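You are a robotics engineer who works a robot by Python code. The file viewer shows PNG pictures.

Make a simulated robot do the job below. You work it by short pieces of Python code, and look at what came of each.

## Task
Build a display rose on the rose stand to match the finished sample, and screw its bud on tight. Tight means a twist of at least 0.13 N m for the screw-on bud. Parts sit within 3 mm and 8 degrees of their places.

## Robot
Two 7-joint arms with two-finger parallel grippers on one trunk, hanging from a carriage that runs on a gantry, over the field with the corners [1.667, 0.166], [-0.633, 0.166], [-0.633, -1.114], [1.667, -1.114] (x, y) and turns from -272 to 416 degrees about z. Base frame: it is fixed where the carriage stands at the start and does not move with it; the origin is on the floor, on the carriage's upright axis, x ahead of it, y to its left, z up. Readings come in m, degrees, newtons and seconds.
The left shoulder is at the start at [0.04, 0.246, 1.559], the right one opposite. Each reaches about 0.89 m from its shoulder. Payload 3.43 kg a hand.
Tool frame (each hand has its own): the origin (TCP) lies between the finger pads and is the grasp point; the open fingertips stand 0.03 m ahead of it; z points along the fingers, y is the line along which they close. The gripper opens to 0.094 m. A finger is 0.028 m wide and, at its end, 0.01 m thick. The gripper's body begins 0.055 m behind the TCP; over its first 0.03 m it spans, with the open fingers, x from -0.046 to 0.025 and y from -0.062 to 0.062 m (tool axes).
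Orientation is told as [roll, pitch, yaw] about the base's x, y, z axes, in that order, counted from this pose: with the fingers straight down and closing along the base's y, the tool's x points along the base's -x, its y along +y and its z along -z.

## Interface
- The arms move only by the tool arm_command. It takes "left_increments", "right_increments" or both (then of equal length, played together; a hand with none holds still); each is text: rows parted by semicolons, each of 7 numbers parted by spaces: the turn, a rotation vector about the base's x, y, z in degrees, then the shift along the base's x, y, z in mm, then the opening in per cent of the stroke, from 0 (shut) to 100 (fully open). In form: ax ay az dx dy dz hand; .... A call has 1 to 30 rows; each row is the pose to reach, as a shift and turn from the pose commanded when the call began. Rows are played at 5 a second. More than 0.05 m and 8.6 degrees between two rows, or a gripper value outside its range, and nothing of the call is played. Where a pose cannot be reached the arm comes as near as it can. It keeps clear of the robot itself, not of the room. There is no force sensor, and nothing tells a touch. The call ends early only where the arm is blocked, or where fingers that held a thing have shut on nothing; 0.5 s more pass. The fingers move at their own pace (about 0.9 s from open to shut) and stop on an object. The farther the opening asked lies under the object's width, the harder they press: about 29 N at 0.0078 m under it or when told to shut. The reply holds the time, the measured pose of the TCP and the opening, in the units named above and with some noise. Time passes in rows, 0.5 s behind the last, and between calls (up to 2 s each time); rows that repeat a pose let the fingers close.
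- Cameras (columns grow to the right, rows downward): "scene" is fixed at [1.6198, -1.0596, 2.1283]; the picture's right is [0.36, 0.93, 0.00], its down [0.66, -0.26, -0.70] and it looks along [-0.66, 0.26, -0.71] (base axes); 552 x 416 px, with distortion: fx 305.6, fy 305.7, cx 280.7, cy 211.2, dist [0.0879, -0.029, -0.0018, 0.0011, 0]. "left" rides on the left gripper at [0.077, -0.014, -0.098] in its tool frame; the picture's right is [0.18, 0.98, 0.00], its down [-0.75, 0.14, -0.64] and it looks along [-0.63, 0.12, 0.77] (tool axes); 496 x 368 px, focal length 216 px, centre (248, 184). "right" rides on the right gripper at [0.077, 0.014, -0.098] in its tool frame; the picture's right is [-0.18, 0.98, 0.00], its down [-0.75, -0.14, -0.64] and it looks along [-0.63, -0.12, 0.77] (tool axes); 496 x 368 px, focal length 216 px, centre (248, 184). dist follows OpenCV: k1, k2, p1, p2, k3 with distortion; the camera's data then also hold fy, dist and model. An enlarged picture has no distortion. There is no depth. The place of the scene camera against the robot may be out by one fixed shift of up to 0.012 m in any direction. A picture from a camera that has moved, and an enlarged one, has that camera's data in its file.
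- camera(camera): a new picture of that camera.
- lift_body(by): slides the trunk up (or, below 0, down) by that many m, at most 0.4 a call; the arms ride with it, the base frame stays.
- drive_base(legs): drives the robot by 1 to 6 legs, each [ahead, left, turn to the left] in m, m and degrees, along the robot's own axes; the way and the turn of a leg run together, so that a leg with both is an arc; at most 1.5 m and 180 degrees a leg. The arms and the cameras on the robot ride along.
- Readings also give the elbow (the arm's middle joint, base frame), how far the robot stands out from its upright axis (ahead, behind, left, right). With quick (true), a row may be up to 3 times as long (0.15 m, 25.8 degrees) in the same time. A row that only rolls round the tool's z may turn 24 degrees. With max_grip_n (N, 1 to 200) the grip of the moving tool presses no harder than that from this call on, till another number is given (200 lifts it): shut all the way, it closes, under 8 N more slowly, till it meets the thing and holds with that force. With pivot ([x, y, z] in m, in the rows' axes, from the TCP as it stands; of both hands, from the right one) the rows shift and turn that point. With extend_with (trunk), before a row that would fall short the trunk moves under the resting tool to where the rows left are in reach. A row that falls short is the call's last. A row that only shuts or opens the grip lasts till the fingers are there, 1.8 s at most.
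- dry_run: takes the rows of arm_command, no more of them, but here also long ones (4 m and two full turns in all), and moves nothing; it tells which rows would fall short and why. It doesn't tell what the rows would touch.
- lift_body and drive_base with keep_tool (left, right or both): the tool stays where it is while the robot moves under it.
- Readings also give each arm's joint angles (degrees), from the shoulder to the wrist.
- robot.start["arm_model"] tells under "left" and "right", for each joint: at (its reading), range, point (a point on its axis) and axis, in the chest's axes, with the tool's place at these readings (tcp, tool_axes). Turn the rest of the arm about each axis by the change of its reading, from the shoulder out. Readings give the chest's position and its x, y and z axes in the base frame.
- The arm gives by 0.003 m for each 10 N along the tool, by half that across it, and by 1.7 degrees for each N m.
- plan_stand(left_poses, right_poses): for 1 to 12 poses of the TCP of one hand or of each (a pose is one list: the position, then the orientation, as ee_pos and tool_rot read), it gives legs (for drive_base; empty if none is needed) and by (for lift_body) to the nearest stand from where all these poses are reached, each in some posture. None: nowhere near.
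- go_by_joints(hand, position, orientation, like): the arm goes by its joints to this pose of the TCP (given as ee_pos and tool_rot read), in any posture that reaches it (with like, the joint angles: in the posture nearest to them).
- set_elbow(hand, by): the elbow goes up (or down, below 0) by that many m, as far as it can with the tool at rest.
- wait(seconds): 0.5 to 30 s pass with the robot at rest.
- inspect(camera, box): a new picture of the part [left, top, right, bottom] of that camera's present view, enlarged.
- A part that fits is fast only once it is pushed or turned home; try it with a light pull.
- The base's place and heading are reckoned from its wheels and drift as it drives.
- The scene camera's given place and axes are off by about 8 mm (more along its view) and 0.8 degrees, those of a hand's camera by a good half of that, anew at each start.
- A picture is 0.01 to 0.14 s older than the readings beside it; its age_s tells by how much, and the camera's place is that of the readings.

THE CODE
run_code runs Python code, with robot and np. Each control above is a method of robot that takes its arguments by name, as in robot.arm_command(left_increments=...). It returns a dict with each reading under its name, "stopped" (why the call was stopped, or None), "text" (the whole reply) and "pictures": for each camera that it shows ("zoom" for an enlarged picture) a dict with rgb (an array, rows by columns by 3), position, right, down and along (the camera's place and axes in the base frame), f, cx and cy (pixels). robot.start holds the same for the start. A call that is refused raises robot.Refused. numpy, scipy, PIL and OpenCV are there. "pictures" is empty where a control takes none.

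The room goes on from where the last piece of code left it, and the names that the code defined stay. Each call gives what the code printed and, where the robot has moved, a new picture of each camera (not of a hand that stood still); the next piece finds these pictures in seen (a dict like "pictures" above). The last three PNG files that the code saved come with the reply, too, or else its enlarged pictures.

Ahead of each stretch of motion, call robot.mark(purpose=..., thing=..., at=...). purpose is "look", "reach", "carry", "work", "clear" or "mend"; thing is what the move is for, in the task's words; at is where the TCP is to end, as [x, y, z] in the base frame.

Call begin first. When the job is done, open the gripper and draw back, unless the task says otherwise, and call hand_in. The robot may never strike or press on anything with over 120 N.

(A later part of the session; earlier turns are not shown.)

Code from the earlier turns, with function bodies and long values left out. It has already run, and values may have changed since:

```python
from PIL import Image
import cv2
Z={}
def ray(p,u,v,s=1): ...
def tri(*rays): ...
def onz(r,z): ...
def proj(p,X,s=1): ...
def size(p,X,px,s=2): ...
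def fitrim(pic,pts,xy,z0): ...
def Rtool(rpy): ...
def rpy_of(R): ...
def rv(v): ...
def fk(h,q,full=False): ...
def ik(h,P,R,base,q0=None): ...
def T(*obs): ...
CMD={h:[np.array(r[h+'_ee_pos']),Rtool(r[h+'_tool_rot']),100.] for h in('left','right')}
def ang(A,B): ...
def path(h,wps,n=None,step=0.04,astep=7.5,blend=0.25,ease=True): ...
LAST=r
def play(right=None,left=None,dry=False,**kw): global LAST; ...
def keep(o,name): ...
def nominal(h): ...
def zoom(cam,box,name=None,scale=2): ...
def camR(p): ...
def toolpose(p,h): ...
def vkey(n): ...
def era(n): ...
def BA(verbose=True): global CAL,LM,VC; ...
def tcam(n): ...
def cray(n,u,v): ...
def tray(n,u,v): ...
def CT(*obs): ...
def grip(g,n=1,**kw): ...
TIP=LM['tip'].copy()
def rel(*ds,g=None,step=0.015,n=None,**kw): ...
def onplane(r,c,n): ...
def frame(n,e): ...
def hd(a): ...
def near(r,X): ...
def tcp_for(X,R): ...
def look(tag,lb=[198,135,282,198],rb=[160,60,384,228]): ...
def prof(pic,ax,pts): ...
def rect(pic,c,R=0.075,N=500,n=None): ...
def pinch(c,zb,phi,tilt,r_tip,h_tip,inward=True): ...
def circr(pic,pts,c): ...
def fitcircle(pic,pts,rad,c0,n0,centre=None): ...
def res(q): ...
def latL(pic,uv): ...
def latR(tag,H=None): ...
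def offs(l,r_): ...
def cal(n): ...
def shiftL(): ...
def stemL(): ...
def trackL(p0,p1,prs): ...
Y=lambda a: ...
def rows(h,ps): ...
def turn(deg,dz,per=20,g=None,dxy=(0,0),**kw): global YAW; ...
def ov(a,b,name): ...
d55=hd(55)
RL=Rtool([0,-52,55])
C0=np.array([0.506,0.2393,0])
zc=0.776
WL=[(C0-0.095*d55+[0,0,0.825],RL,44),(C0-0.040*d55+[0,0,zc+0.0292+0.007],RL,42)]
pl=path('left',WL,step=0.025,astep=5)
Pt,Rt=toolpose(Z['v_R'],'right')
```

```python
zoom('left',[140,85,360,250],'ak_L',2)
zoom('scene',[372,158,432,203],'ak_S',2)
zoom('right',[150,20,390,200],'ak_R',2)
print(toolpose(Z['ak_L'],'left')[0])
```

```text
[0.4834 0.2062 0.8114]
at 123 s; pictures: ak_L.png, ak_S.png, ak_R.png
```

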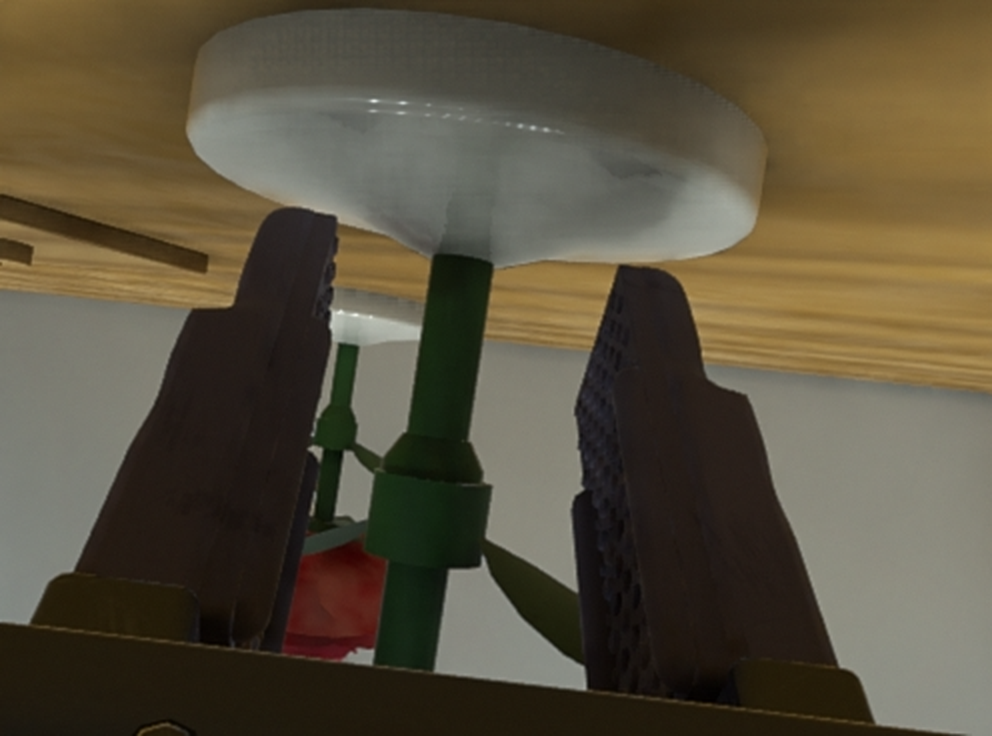

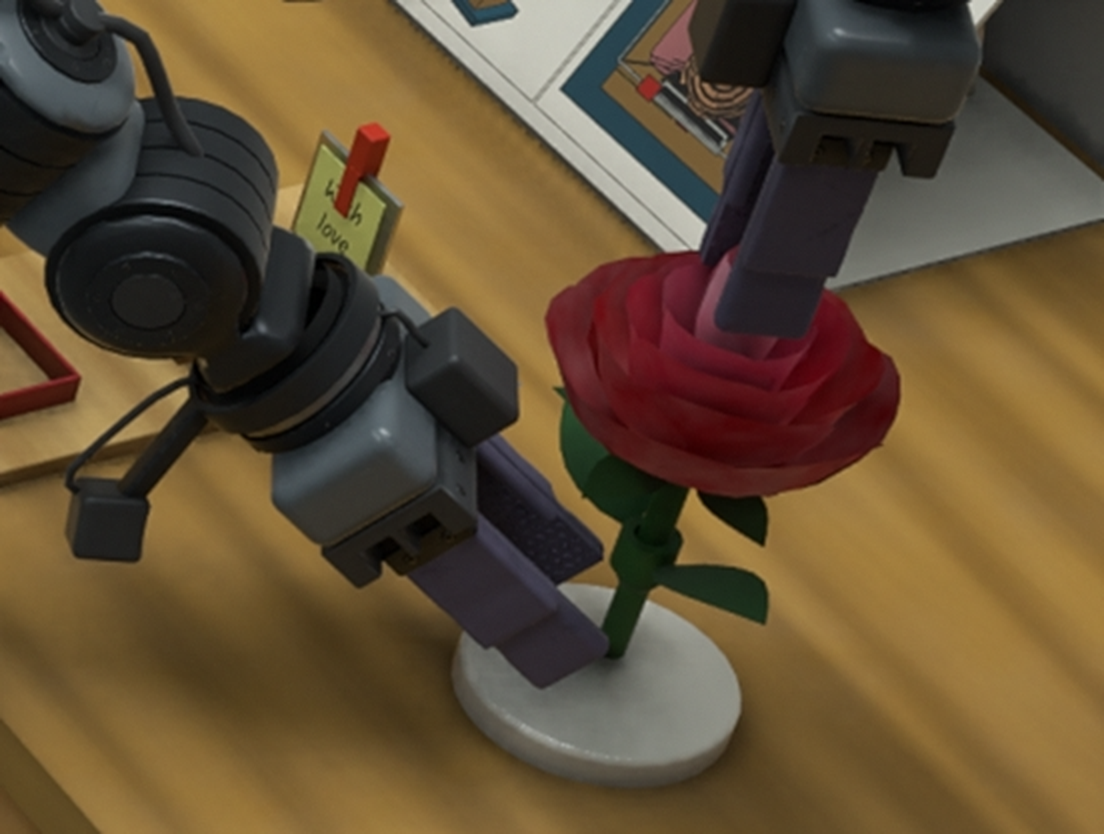

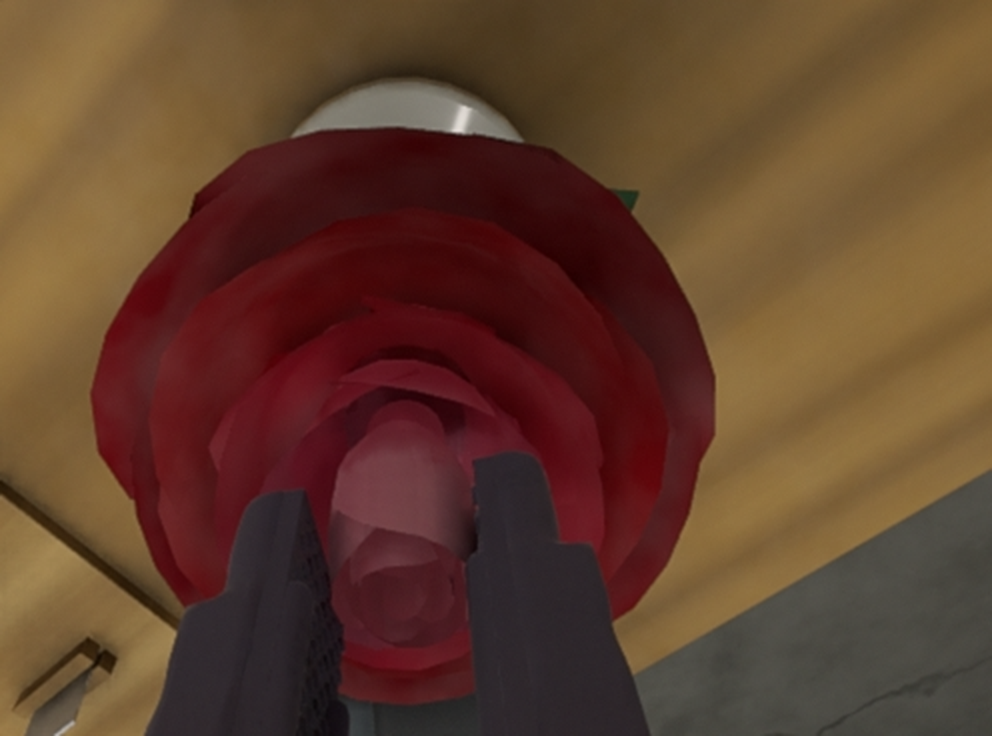

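```python
robot.mark(purpose='work',thing='rose stand',at=list(C0-0.040*d55+[0,0,0.80]))
P,R,G=CMD['left']
o=play(None,[[P+[0,0,-z/1000],R,G] for z in(5,9,11.5,13.5)])
```

```text
left pos [0.4828, 0.2073, 0.8044] rot [-0.5, -52.4, 55.3] w 0.0406 err mm [-0.3  0.8  5.7] deg 0.51 q [-22.0, 22.0, -33.3, 89.6, 0.3, -7.1, 6.7]
t 124.1 stopped None chest [0.582, -0.1026, 1.4384]
at 124 s; pictures: scene, left
```

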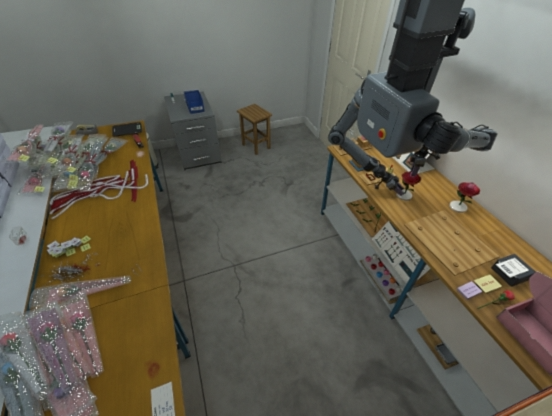

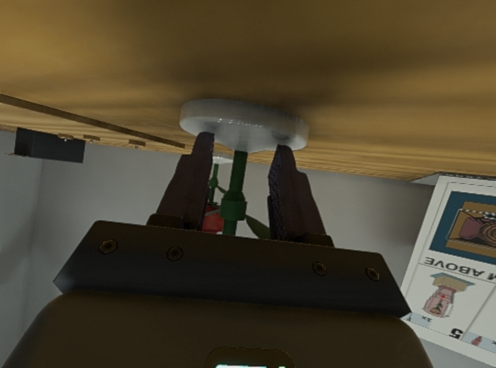

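```python
zoom('left',[140,85,360,250],'al_L',2)
print(toolpose(Z['al_L'],'left')[0],CMD['left'][0])
```

```text
[0.4821 0.2061 0.8052] [0.4831 0.2065 0.7987]
at 124 s; pictures: al_L.png
```

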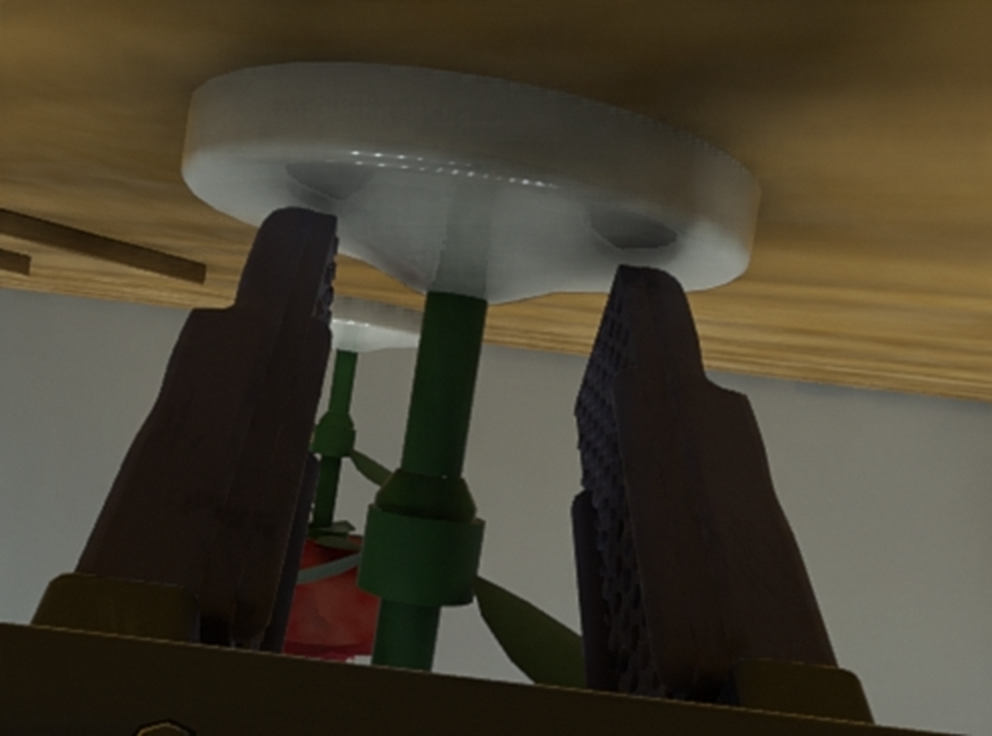

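```python
robot.mark(purpose='work',thing='screw-on bud',at=[TIP[0],TIP[1],0.968])
zoom('scene',[390,160,430,190],'al_S',2)
o=turn(-130,-0.7,per=18)
```

```text
right pos [0.5068, 0.2396, 0.9673] rot [-0.1, 0.3, 110.1] w 0.0255 err mm [ 1.2 -0.6 -1.3] deg 0.33 q [68.4, -3.2, -103.1, 84.0, -76.1, -20.0, 156.9]
t 126.3 stopped None chest [0.5821, -0.1028, 1.4374]
YAW 110 cmd [0.5056 0.2402 0.9686]
at 126 s; pictures: scene, right, al_S.png
```

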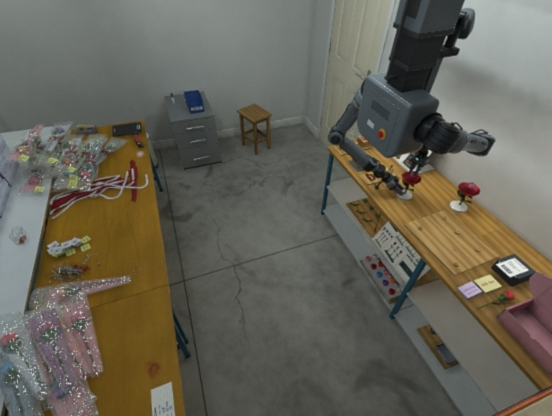

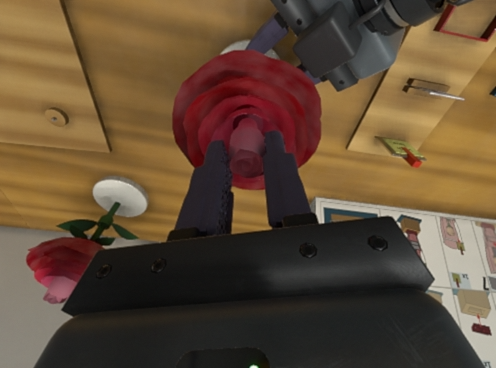

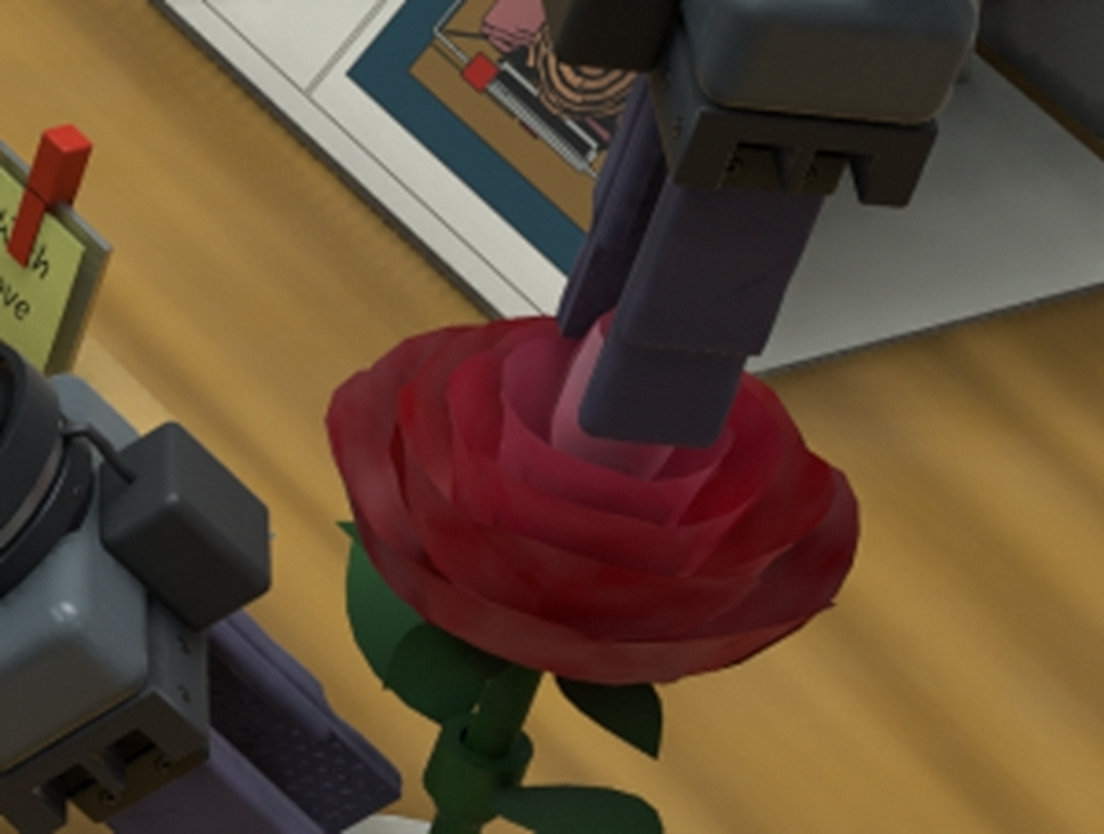

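```python
def chk(tag):
    zoom('left',[140,85,360,250],tag+'_L',2);zoom('right',[195,90,303,171],tag+'_R',2);zoom('scene',[390,160,430,190],tag+'_S',2)
    P,R=toolpose(Z[tag+'_R'],'right');print('R',P,rpy_of(R),'L',toolpose(Z[tag+'_L'],'left')[0])
chk('am')
```

```text
R [0.507  0.2401 0.9677] [ -0.0942   0.3332 110.0166] L [0.482  0.2062 0.8053]
at 126 s; pictures: am_L.png, am_R.png, am_S.png
```

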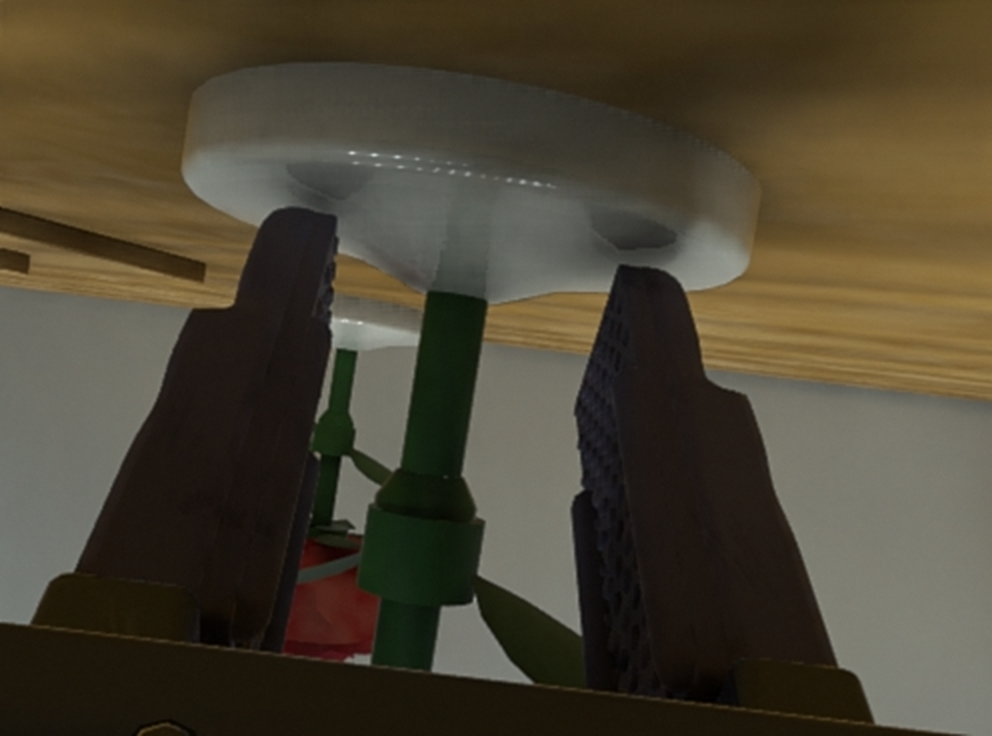

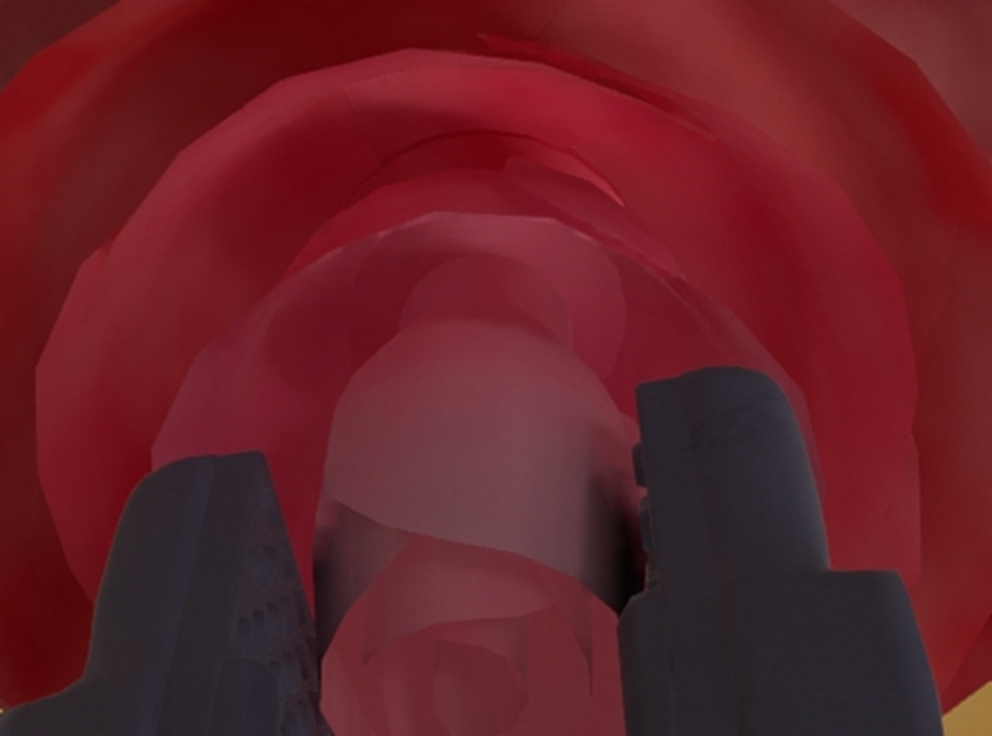

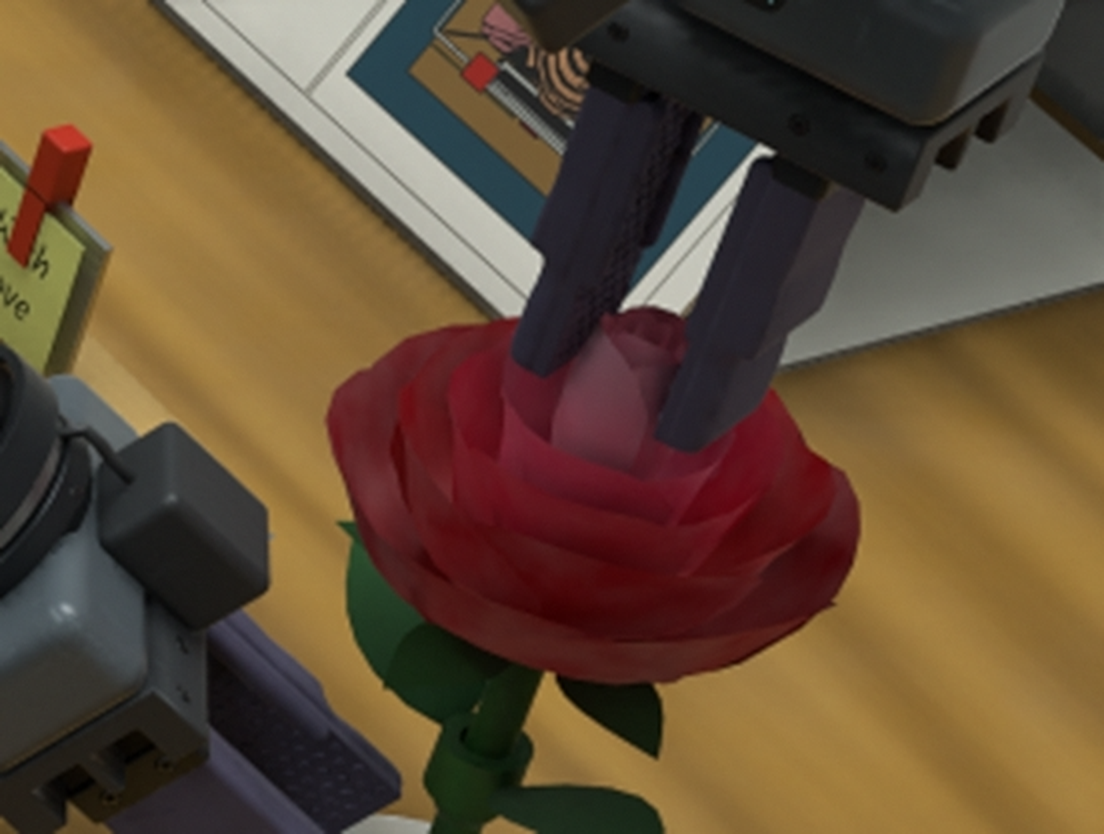

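```python
o=grip(42)
o=turn(310,0.6,per=23,dxy=(0,-0.3))
zoom('right',[195,90,303,171],'an0',2)
o=grip(0)
zoom('right',[195,90,303,171],'an1',2)
o=turn(-100,-0.6,per=15)
```

```text
right pos [0.5038, 0.2384, 0.9674] rot [-0.1, 0.3, 110.5] w 0.0393 err mm [-1.8 -1.8 -1.2] deg 0.59 q [69.1, -3.5, -104.1, 84.0, -75.3, -19.2, 156.8]
t 127.0 stopped None chest [0.5819, -0.1027, 1.4379]
right pos [0.5039, 0.2383, 0.9675] rot [0.2, 0.0, 60.5] w 0.0393 err mm [-1.7 -1.6 -1.7] deg 0.54 q [84.8, -10.4, -123.6, 88.6, -57.2, -4.5, -141.6]
t 130.5 stopped None chest [0.5813, -0.1015, 1.4387]
YAW 420 cmd [0.5056 0.2399 0.9692]
right pos [0.5046, 0.2388, 0.9688] rot [0.1, 0.0, 60.5] w 0.026 err mm [-1.  -1.1 -0.4] deg 0.51 q [84.8, -10.3, -123.6, 88.8, -57.2, -4.6, -141.5]
t 132.2 stopped None chest [0.5814, -0.1015, 1.4387]
right pos [0.5053, 0.2394, 0.9685] rot [0.2, 0.1, -39.6] w 0.026 err mm [-0.3 -0.5 -0.1] deg 0.46 q [72.3, -4.4, -108.4, 85.2, -71.6, -16.3, -50.9]
t 134.2 stopped None chest [0.5813, -0.1013, 1.4391]
YAW 320 cmd [0.5056 0.2399 0.9686]
at 134 s; pictures: scene, right, an0.png, an1.png
```

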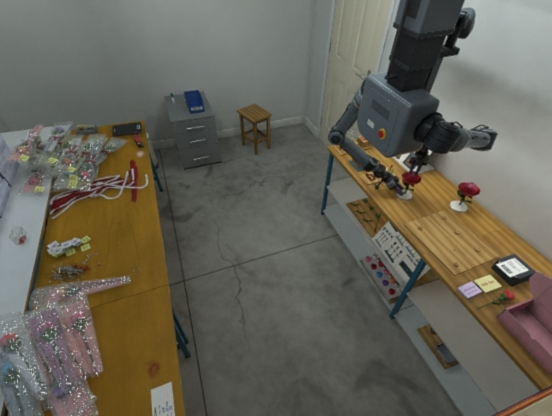

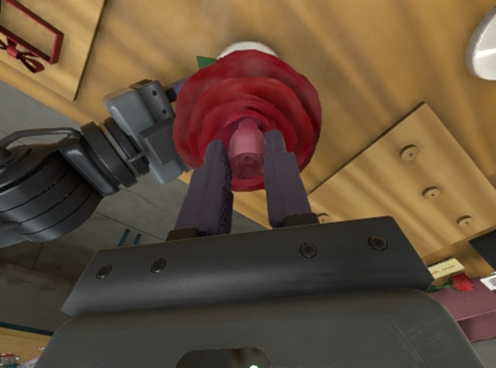

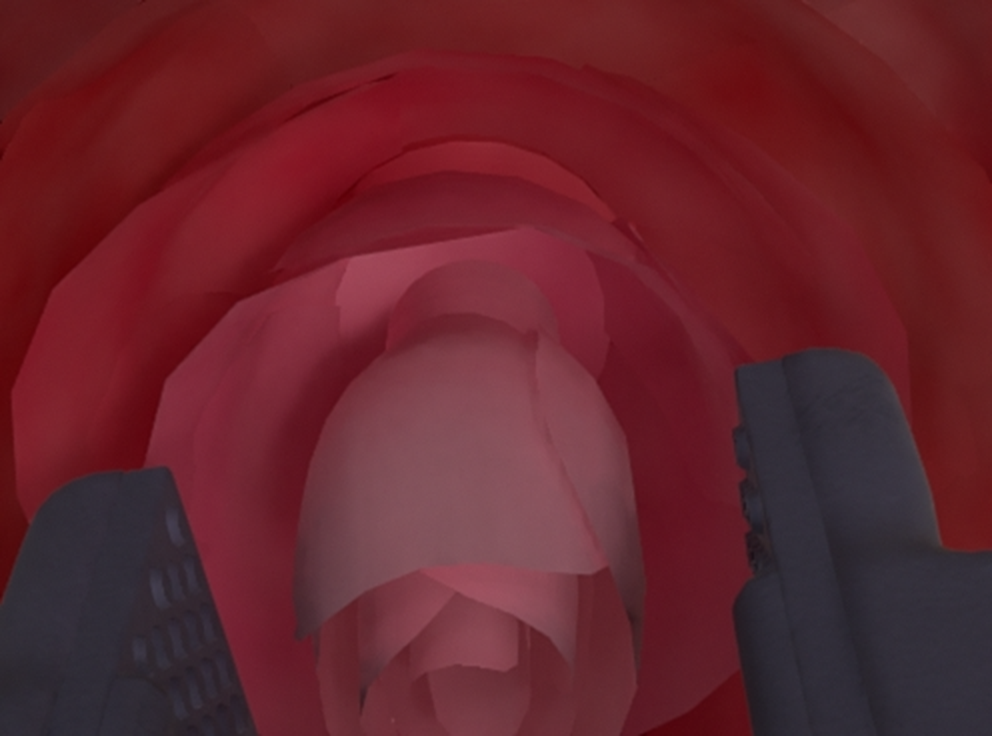

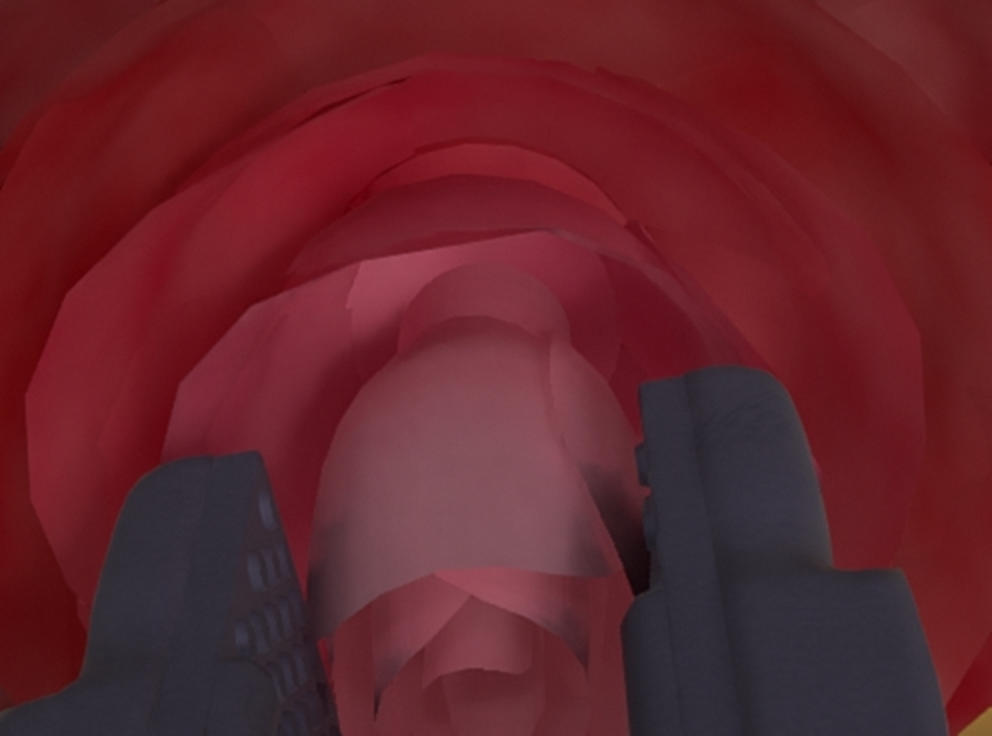

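```python
chk('an')
```

```text
R [0.5047 0.241  0.9682] [  0.1802   0.2141 -39.6892] L [0.4821 0.2064 0.8053]
at 134 s; pictures: an_L.png, an_R.png, an_S.png
```

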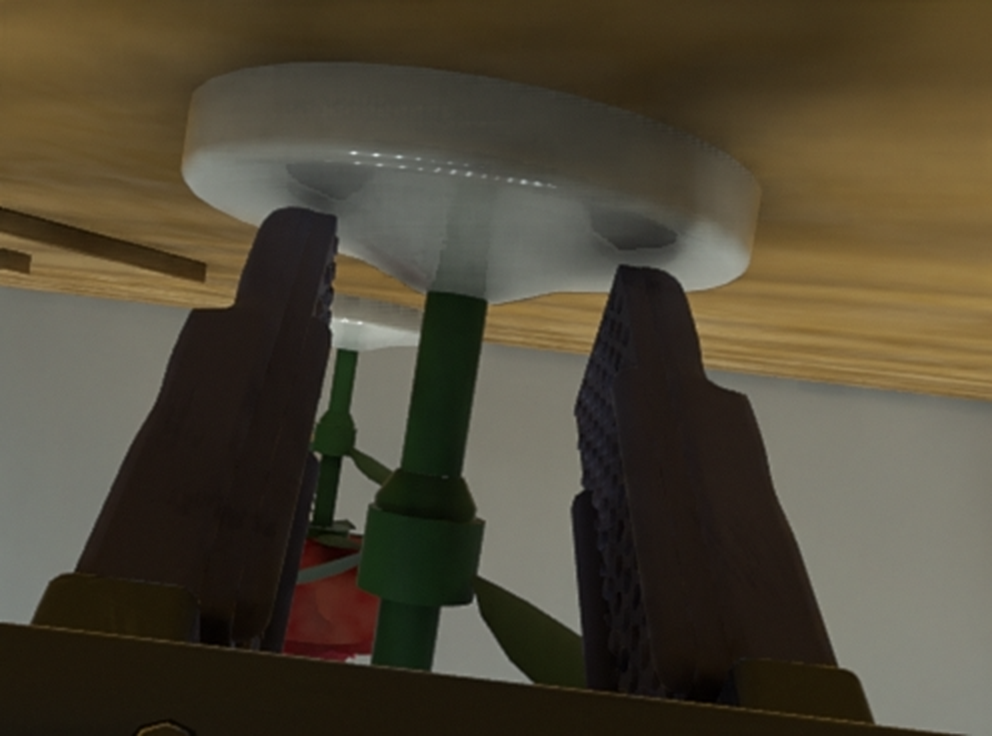

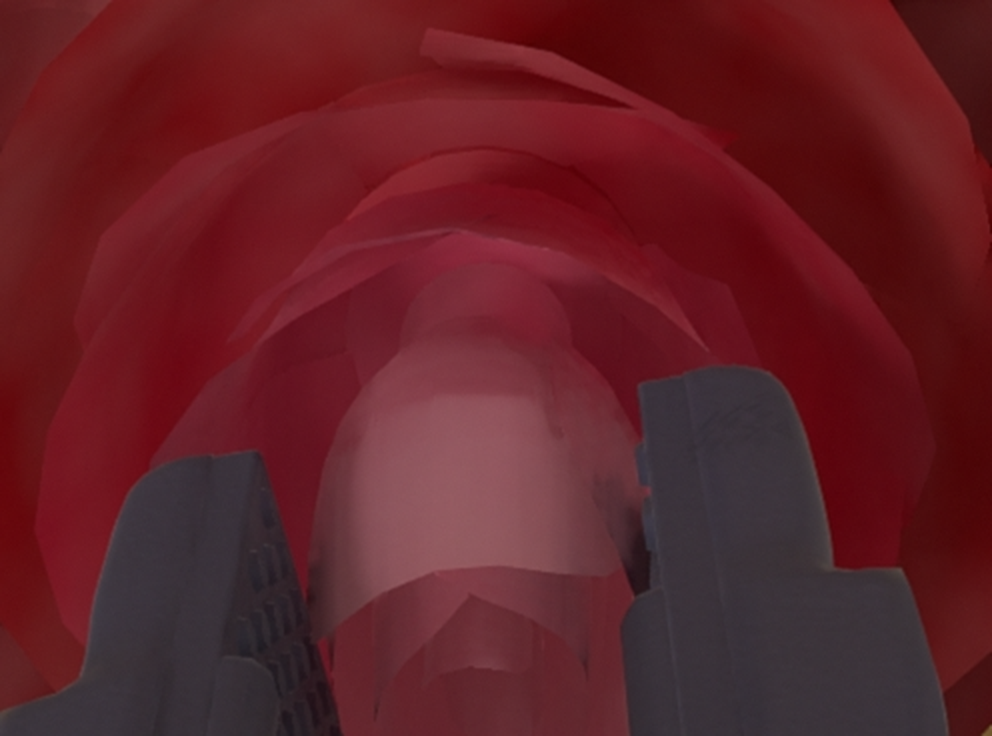

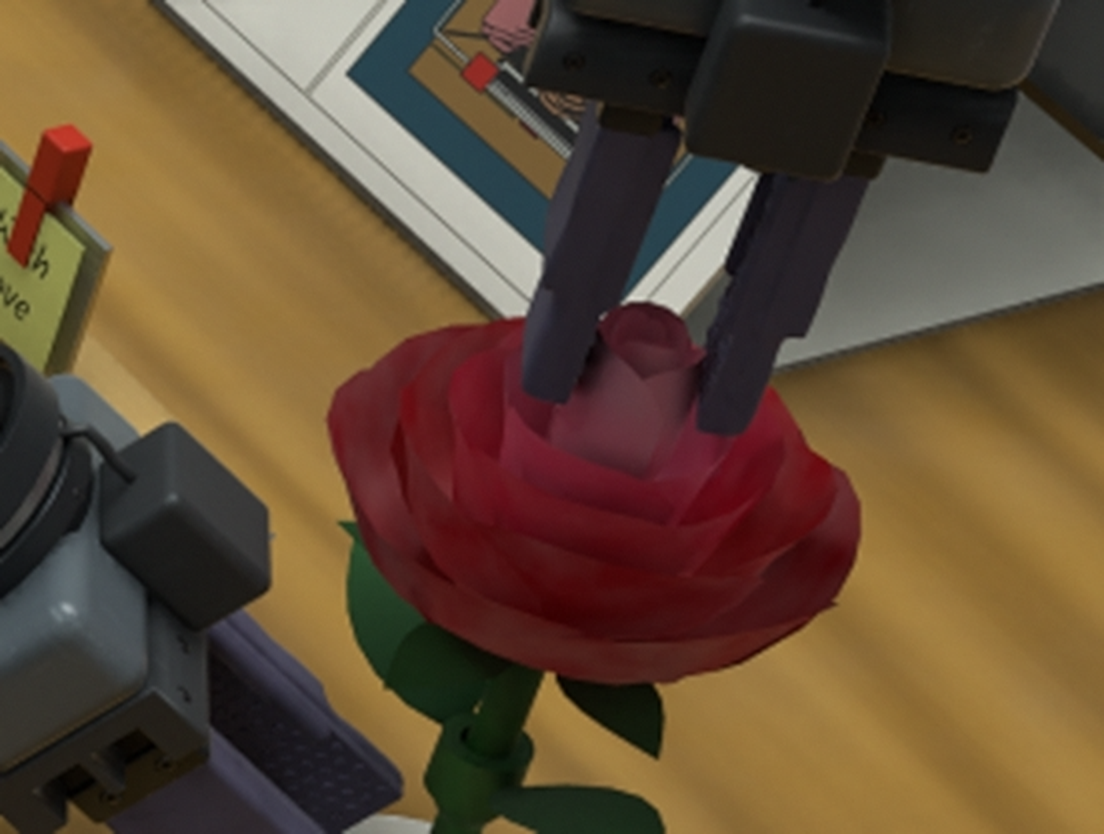

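```python
o=turn(-80,-0.4,per=15)
```

```text
right pos [0.506, 0.2398, 0.968] rot [0.0, 0.3, -119.9] w 0.026 err mm [ 0.4 -0.1 -0.2] deg 0.32 q [72.1, -4.5, -108.2, 85.1, -72.1, -16.6, 29.3]
t 135.9 stopped None chest [0.5815, -0.1013, 1.4389]
YAW 240 cmd [0.5056 0.2399 0.9682]
at 136 s; pictures: scene, right
```

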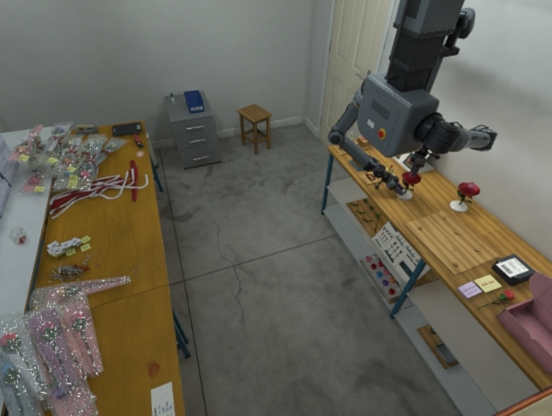

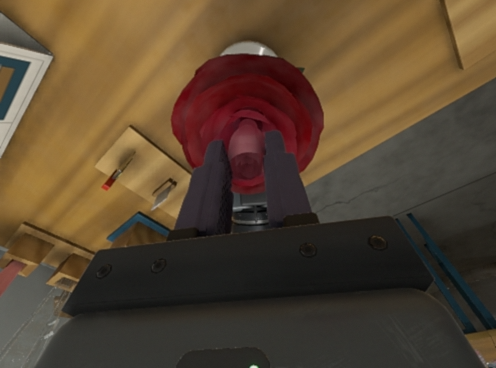

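```python
chk('ao')
```

```text
R [0.5062 0.2409 0.9675] [   0.124     0.5342 -119.8014] L [0.4821 0.2064 0.8053]
at 136 s; pictures: ao_L.png, ao_R.png, ao_S.png
```

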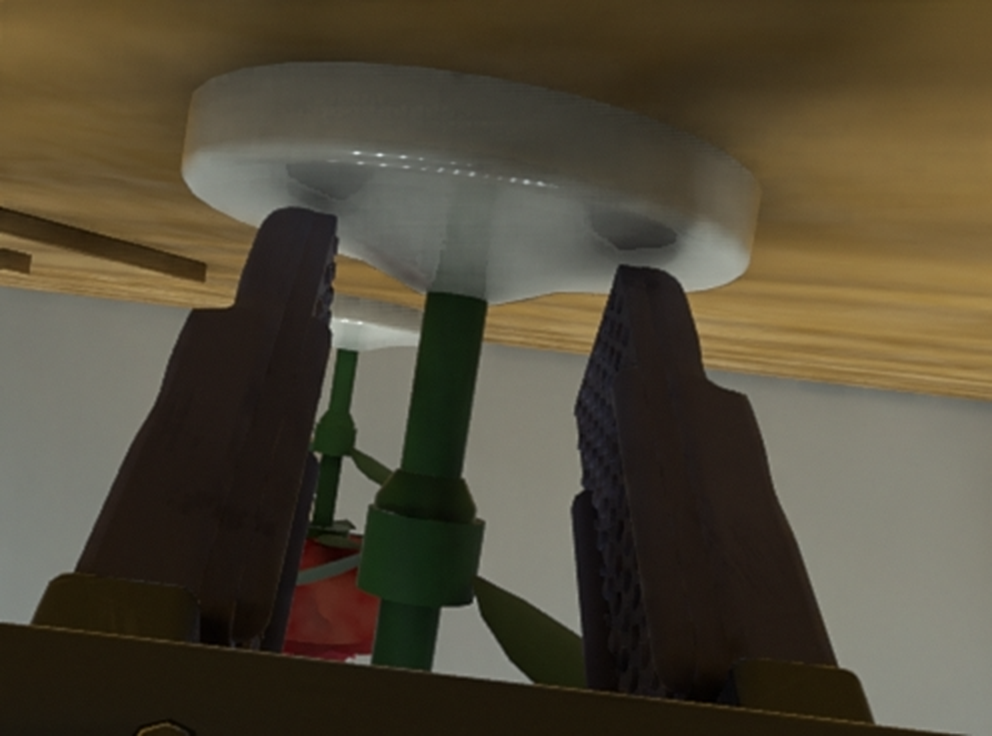

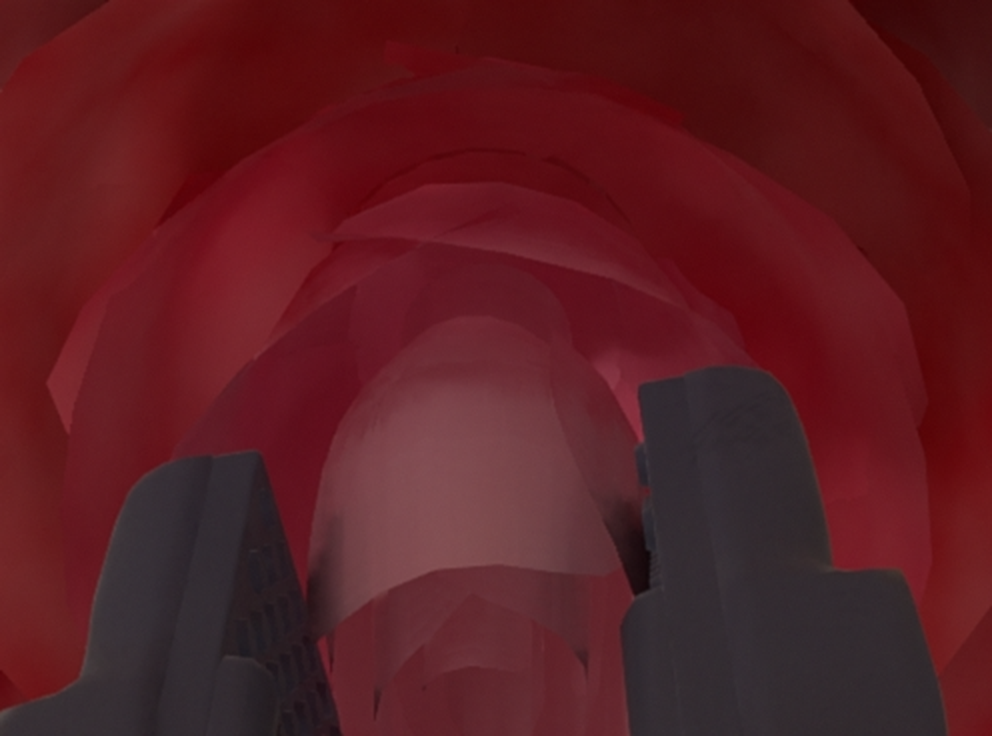

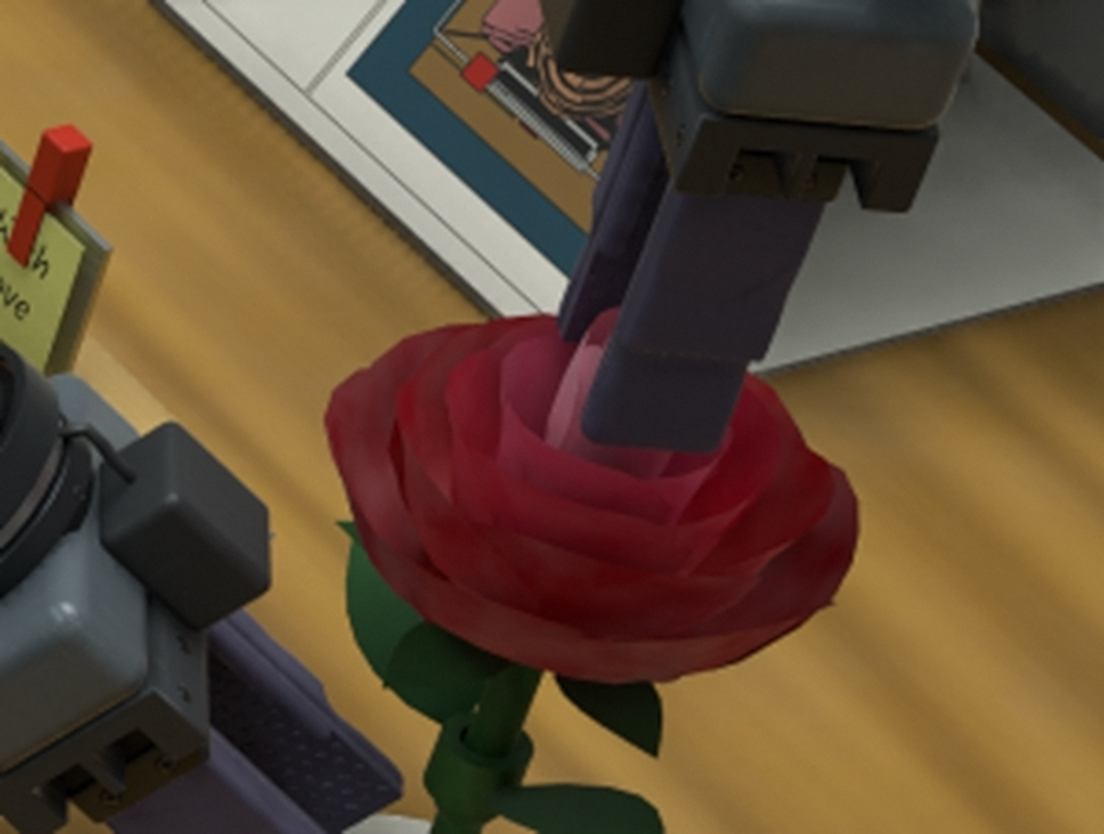

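```python
o=turn(-45,-0.2,per=10)
```

```text
right pos [0.5063, 0.2394, 0.9678] rot [0.0, 0.5, -165.2] w 0.026 err mm [ 0.7 -0.5 -0.2] deg 0.54 q [71.3, -4.4, -107.4, 84.6, -72.9, -17.3, 74.1]
t 137.4 stopped None chest [0.5817, -0.1027, 1.4396]
YAW 195 cmd [0.5056 0.2399 0.968 ]
at 137 s; pictures: scene, right
```

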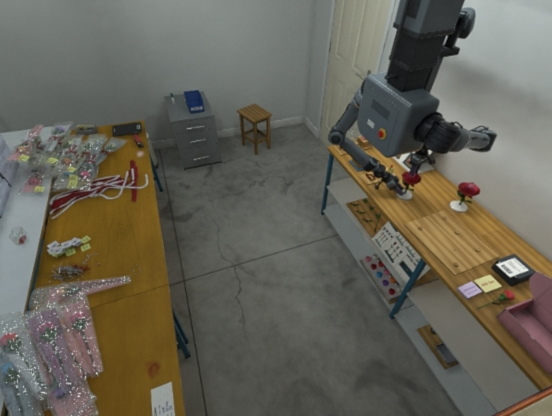

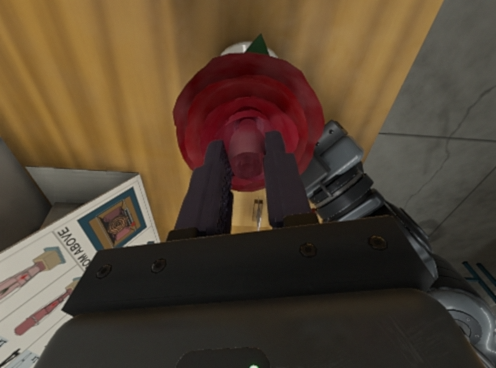

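```python
chk('ap')
```

```text
R [0.507  0.2394 0.9666] [  -0.087     0.5406 -165.0385] L [0.482  0.2065 0.8053]
at 137 s; pictures: ap_L.png, ap_R.png, ap_S.png
```

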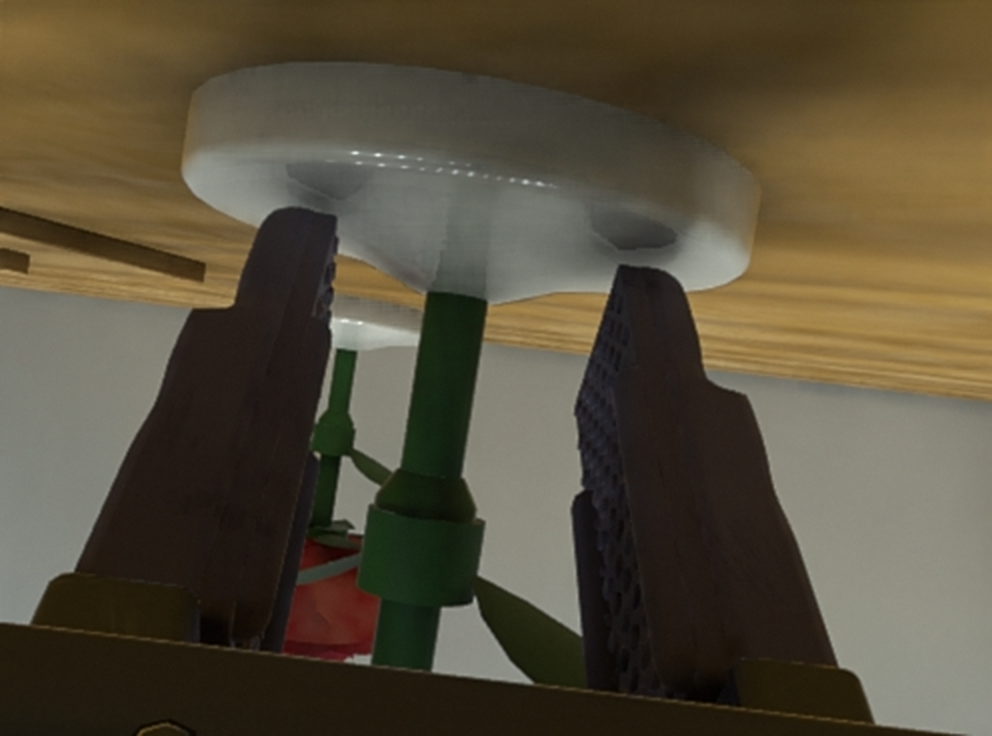

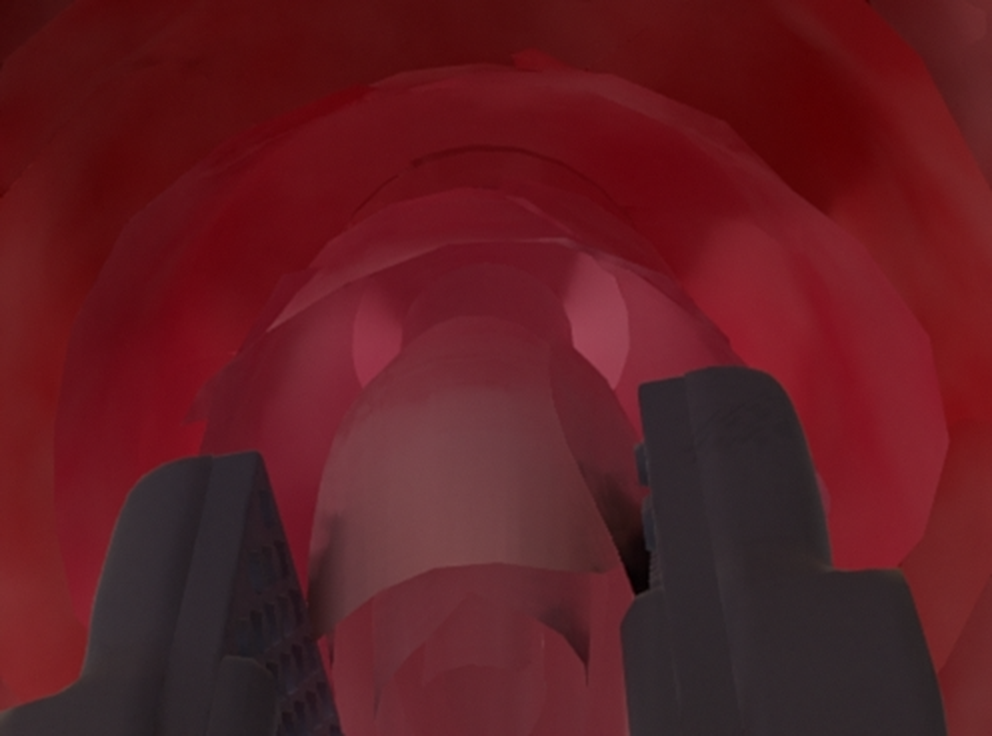

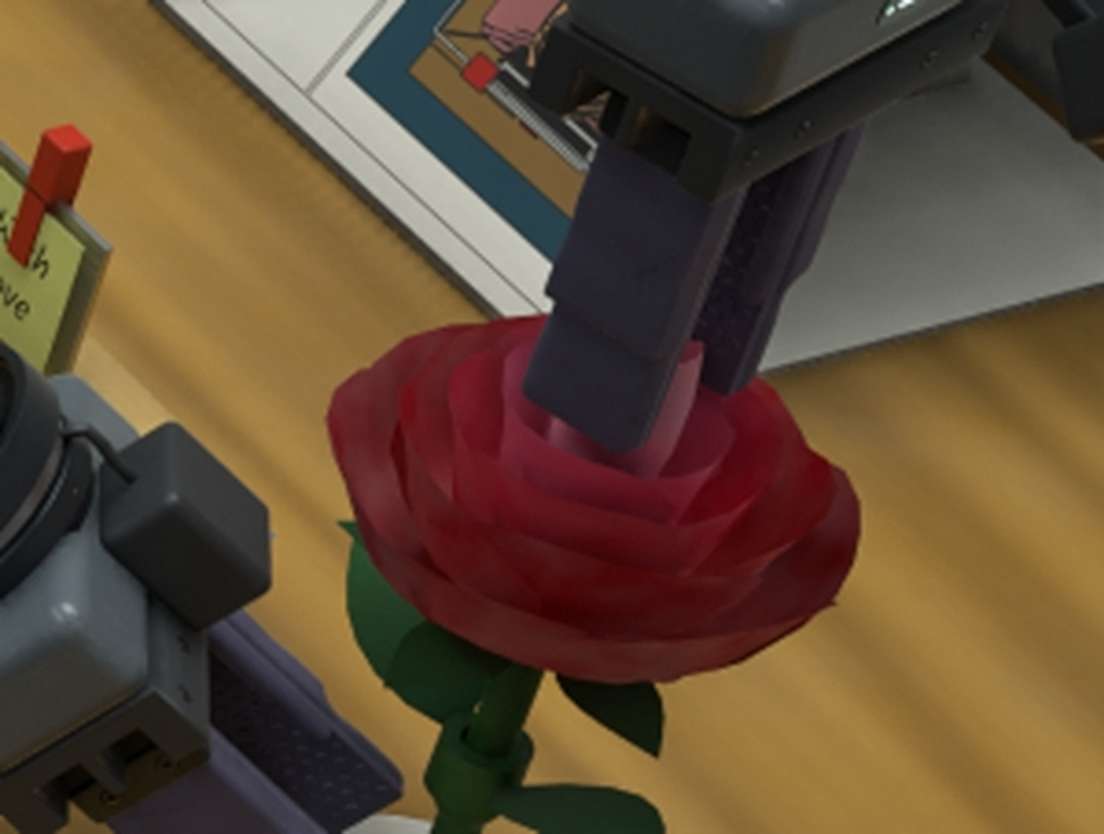

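```python
o=turn(-85,-0.4,per=14)
```

```text
right pos [0.5069, 0.2388, 0.9671] rot [-0.3, 0.1, 110.2] w 0.026 err mm [ 1.3 -1.1 -0.5] deg 0.37 q [68.5, -3.4, -103.8, 84.0, -75.7, -20.1, 156.9]
t 139.4 stopped None chest [0.5811, -0.1011, 1.4387]
YAW 110 cmd [0.5056 0.2399 0.9676]
at 139 s; pictures: scene, right
```

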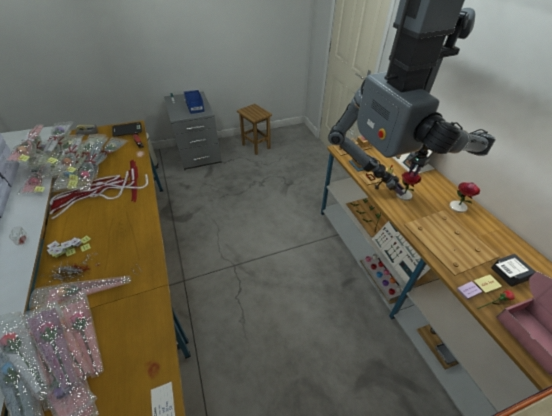

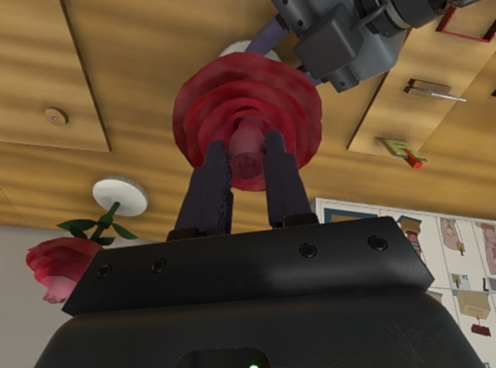

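```python
chk('aq')
```

```text
R [0.5073 0.2385 0.9658] [ -0.3175   0.1178 110.2554] L [0.482  0.2065 0.8052]
at 139 s; pictures: aq_L.png, aq_R.png, aq_S.png
```

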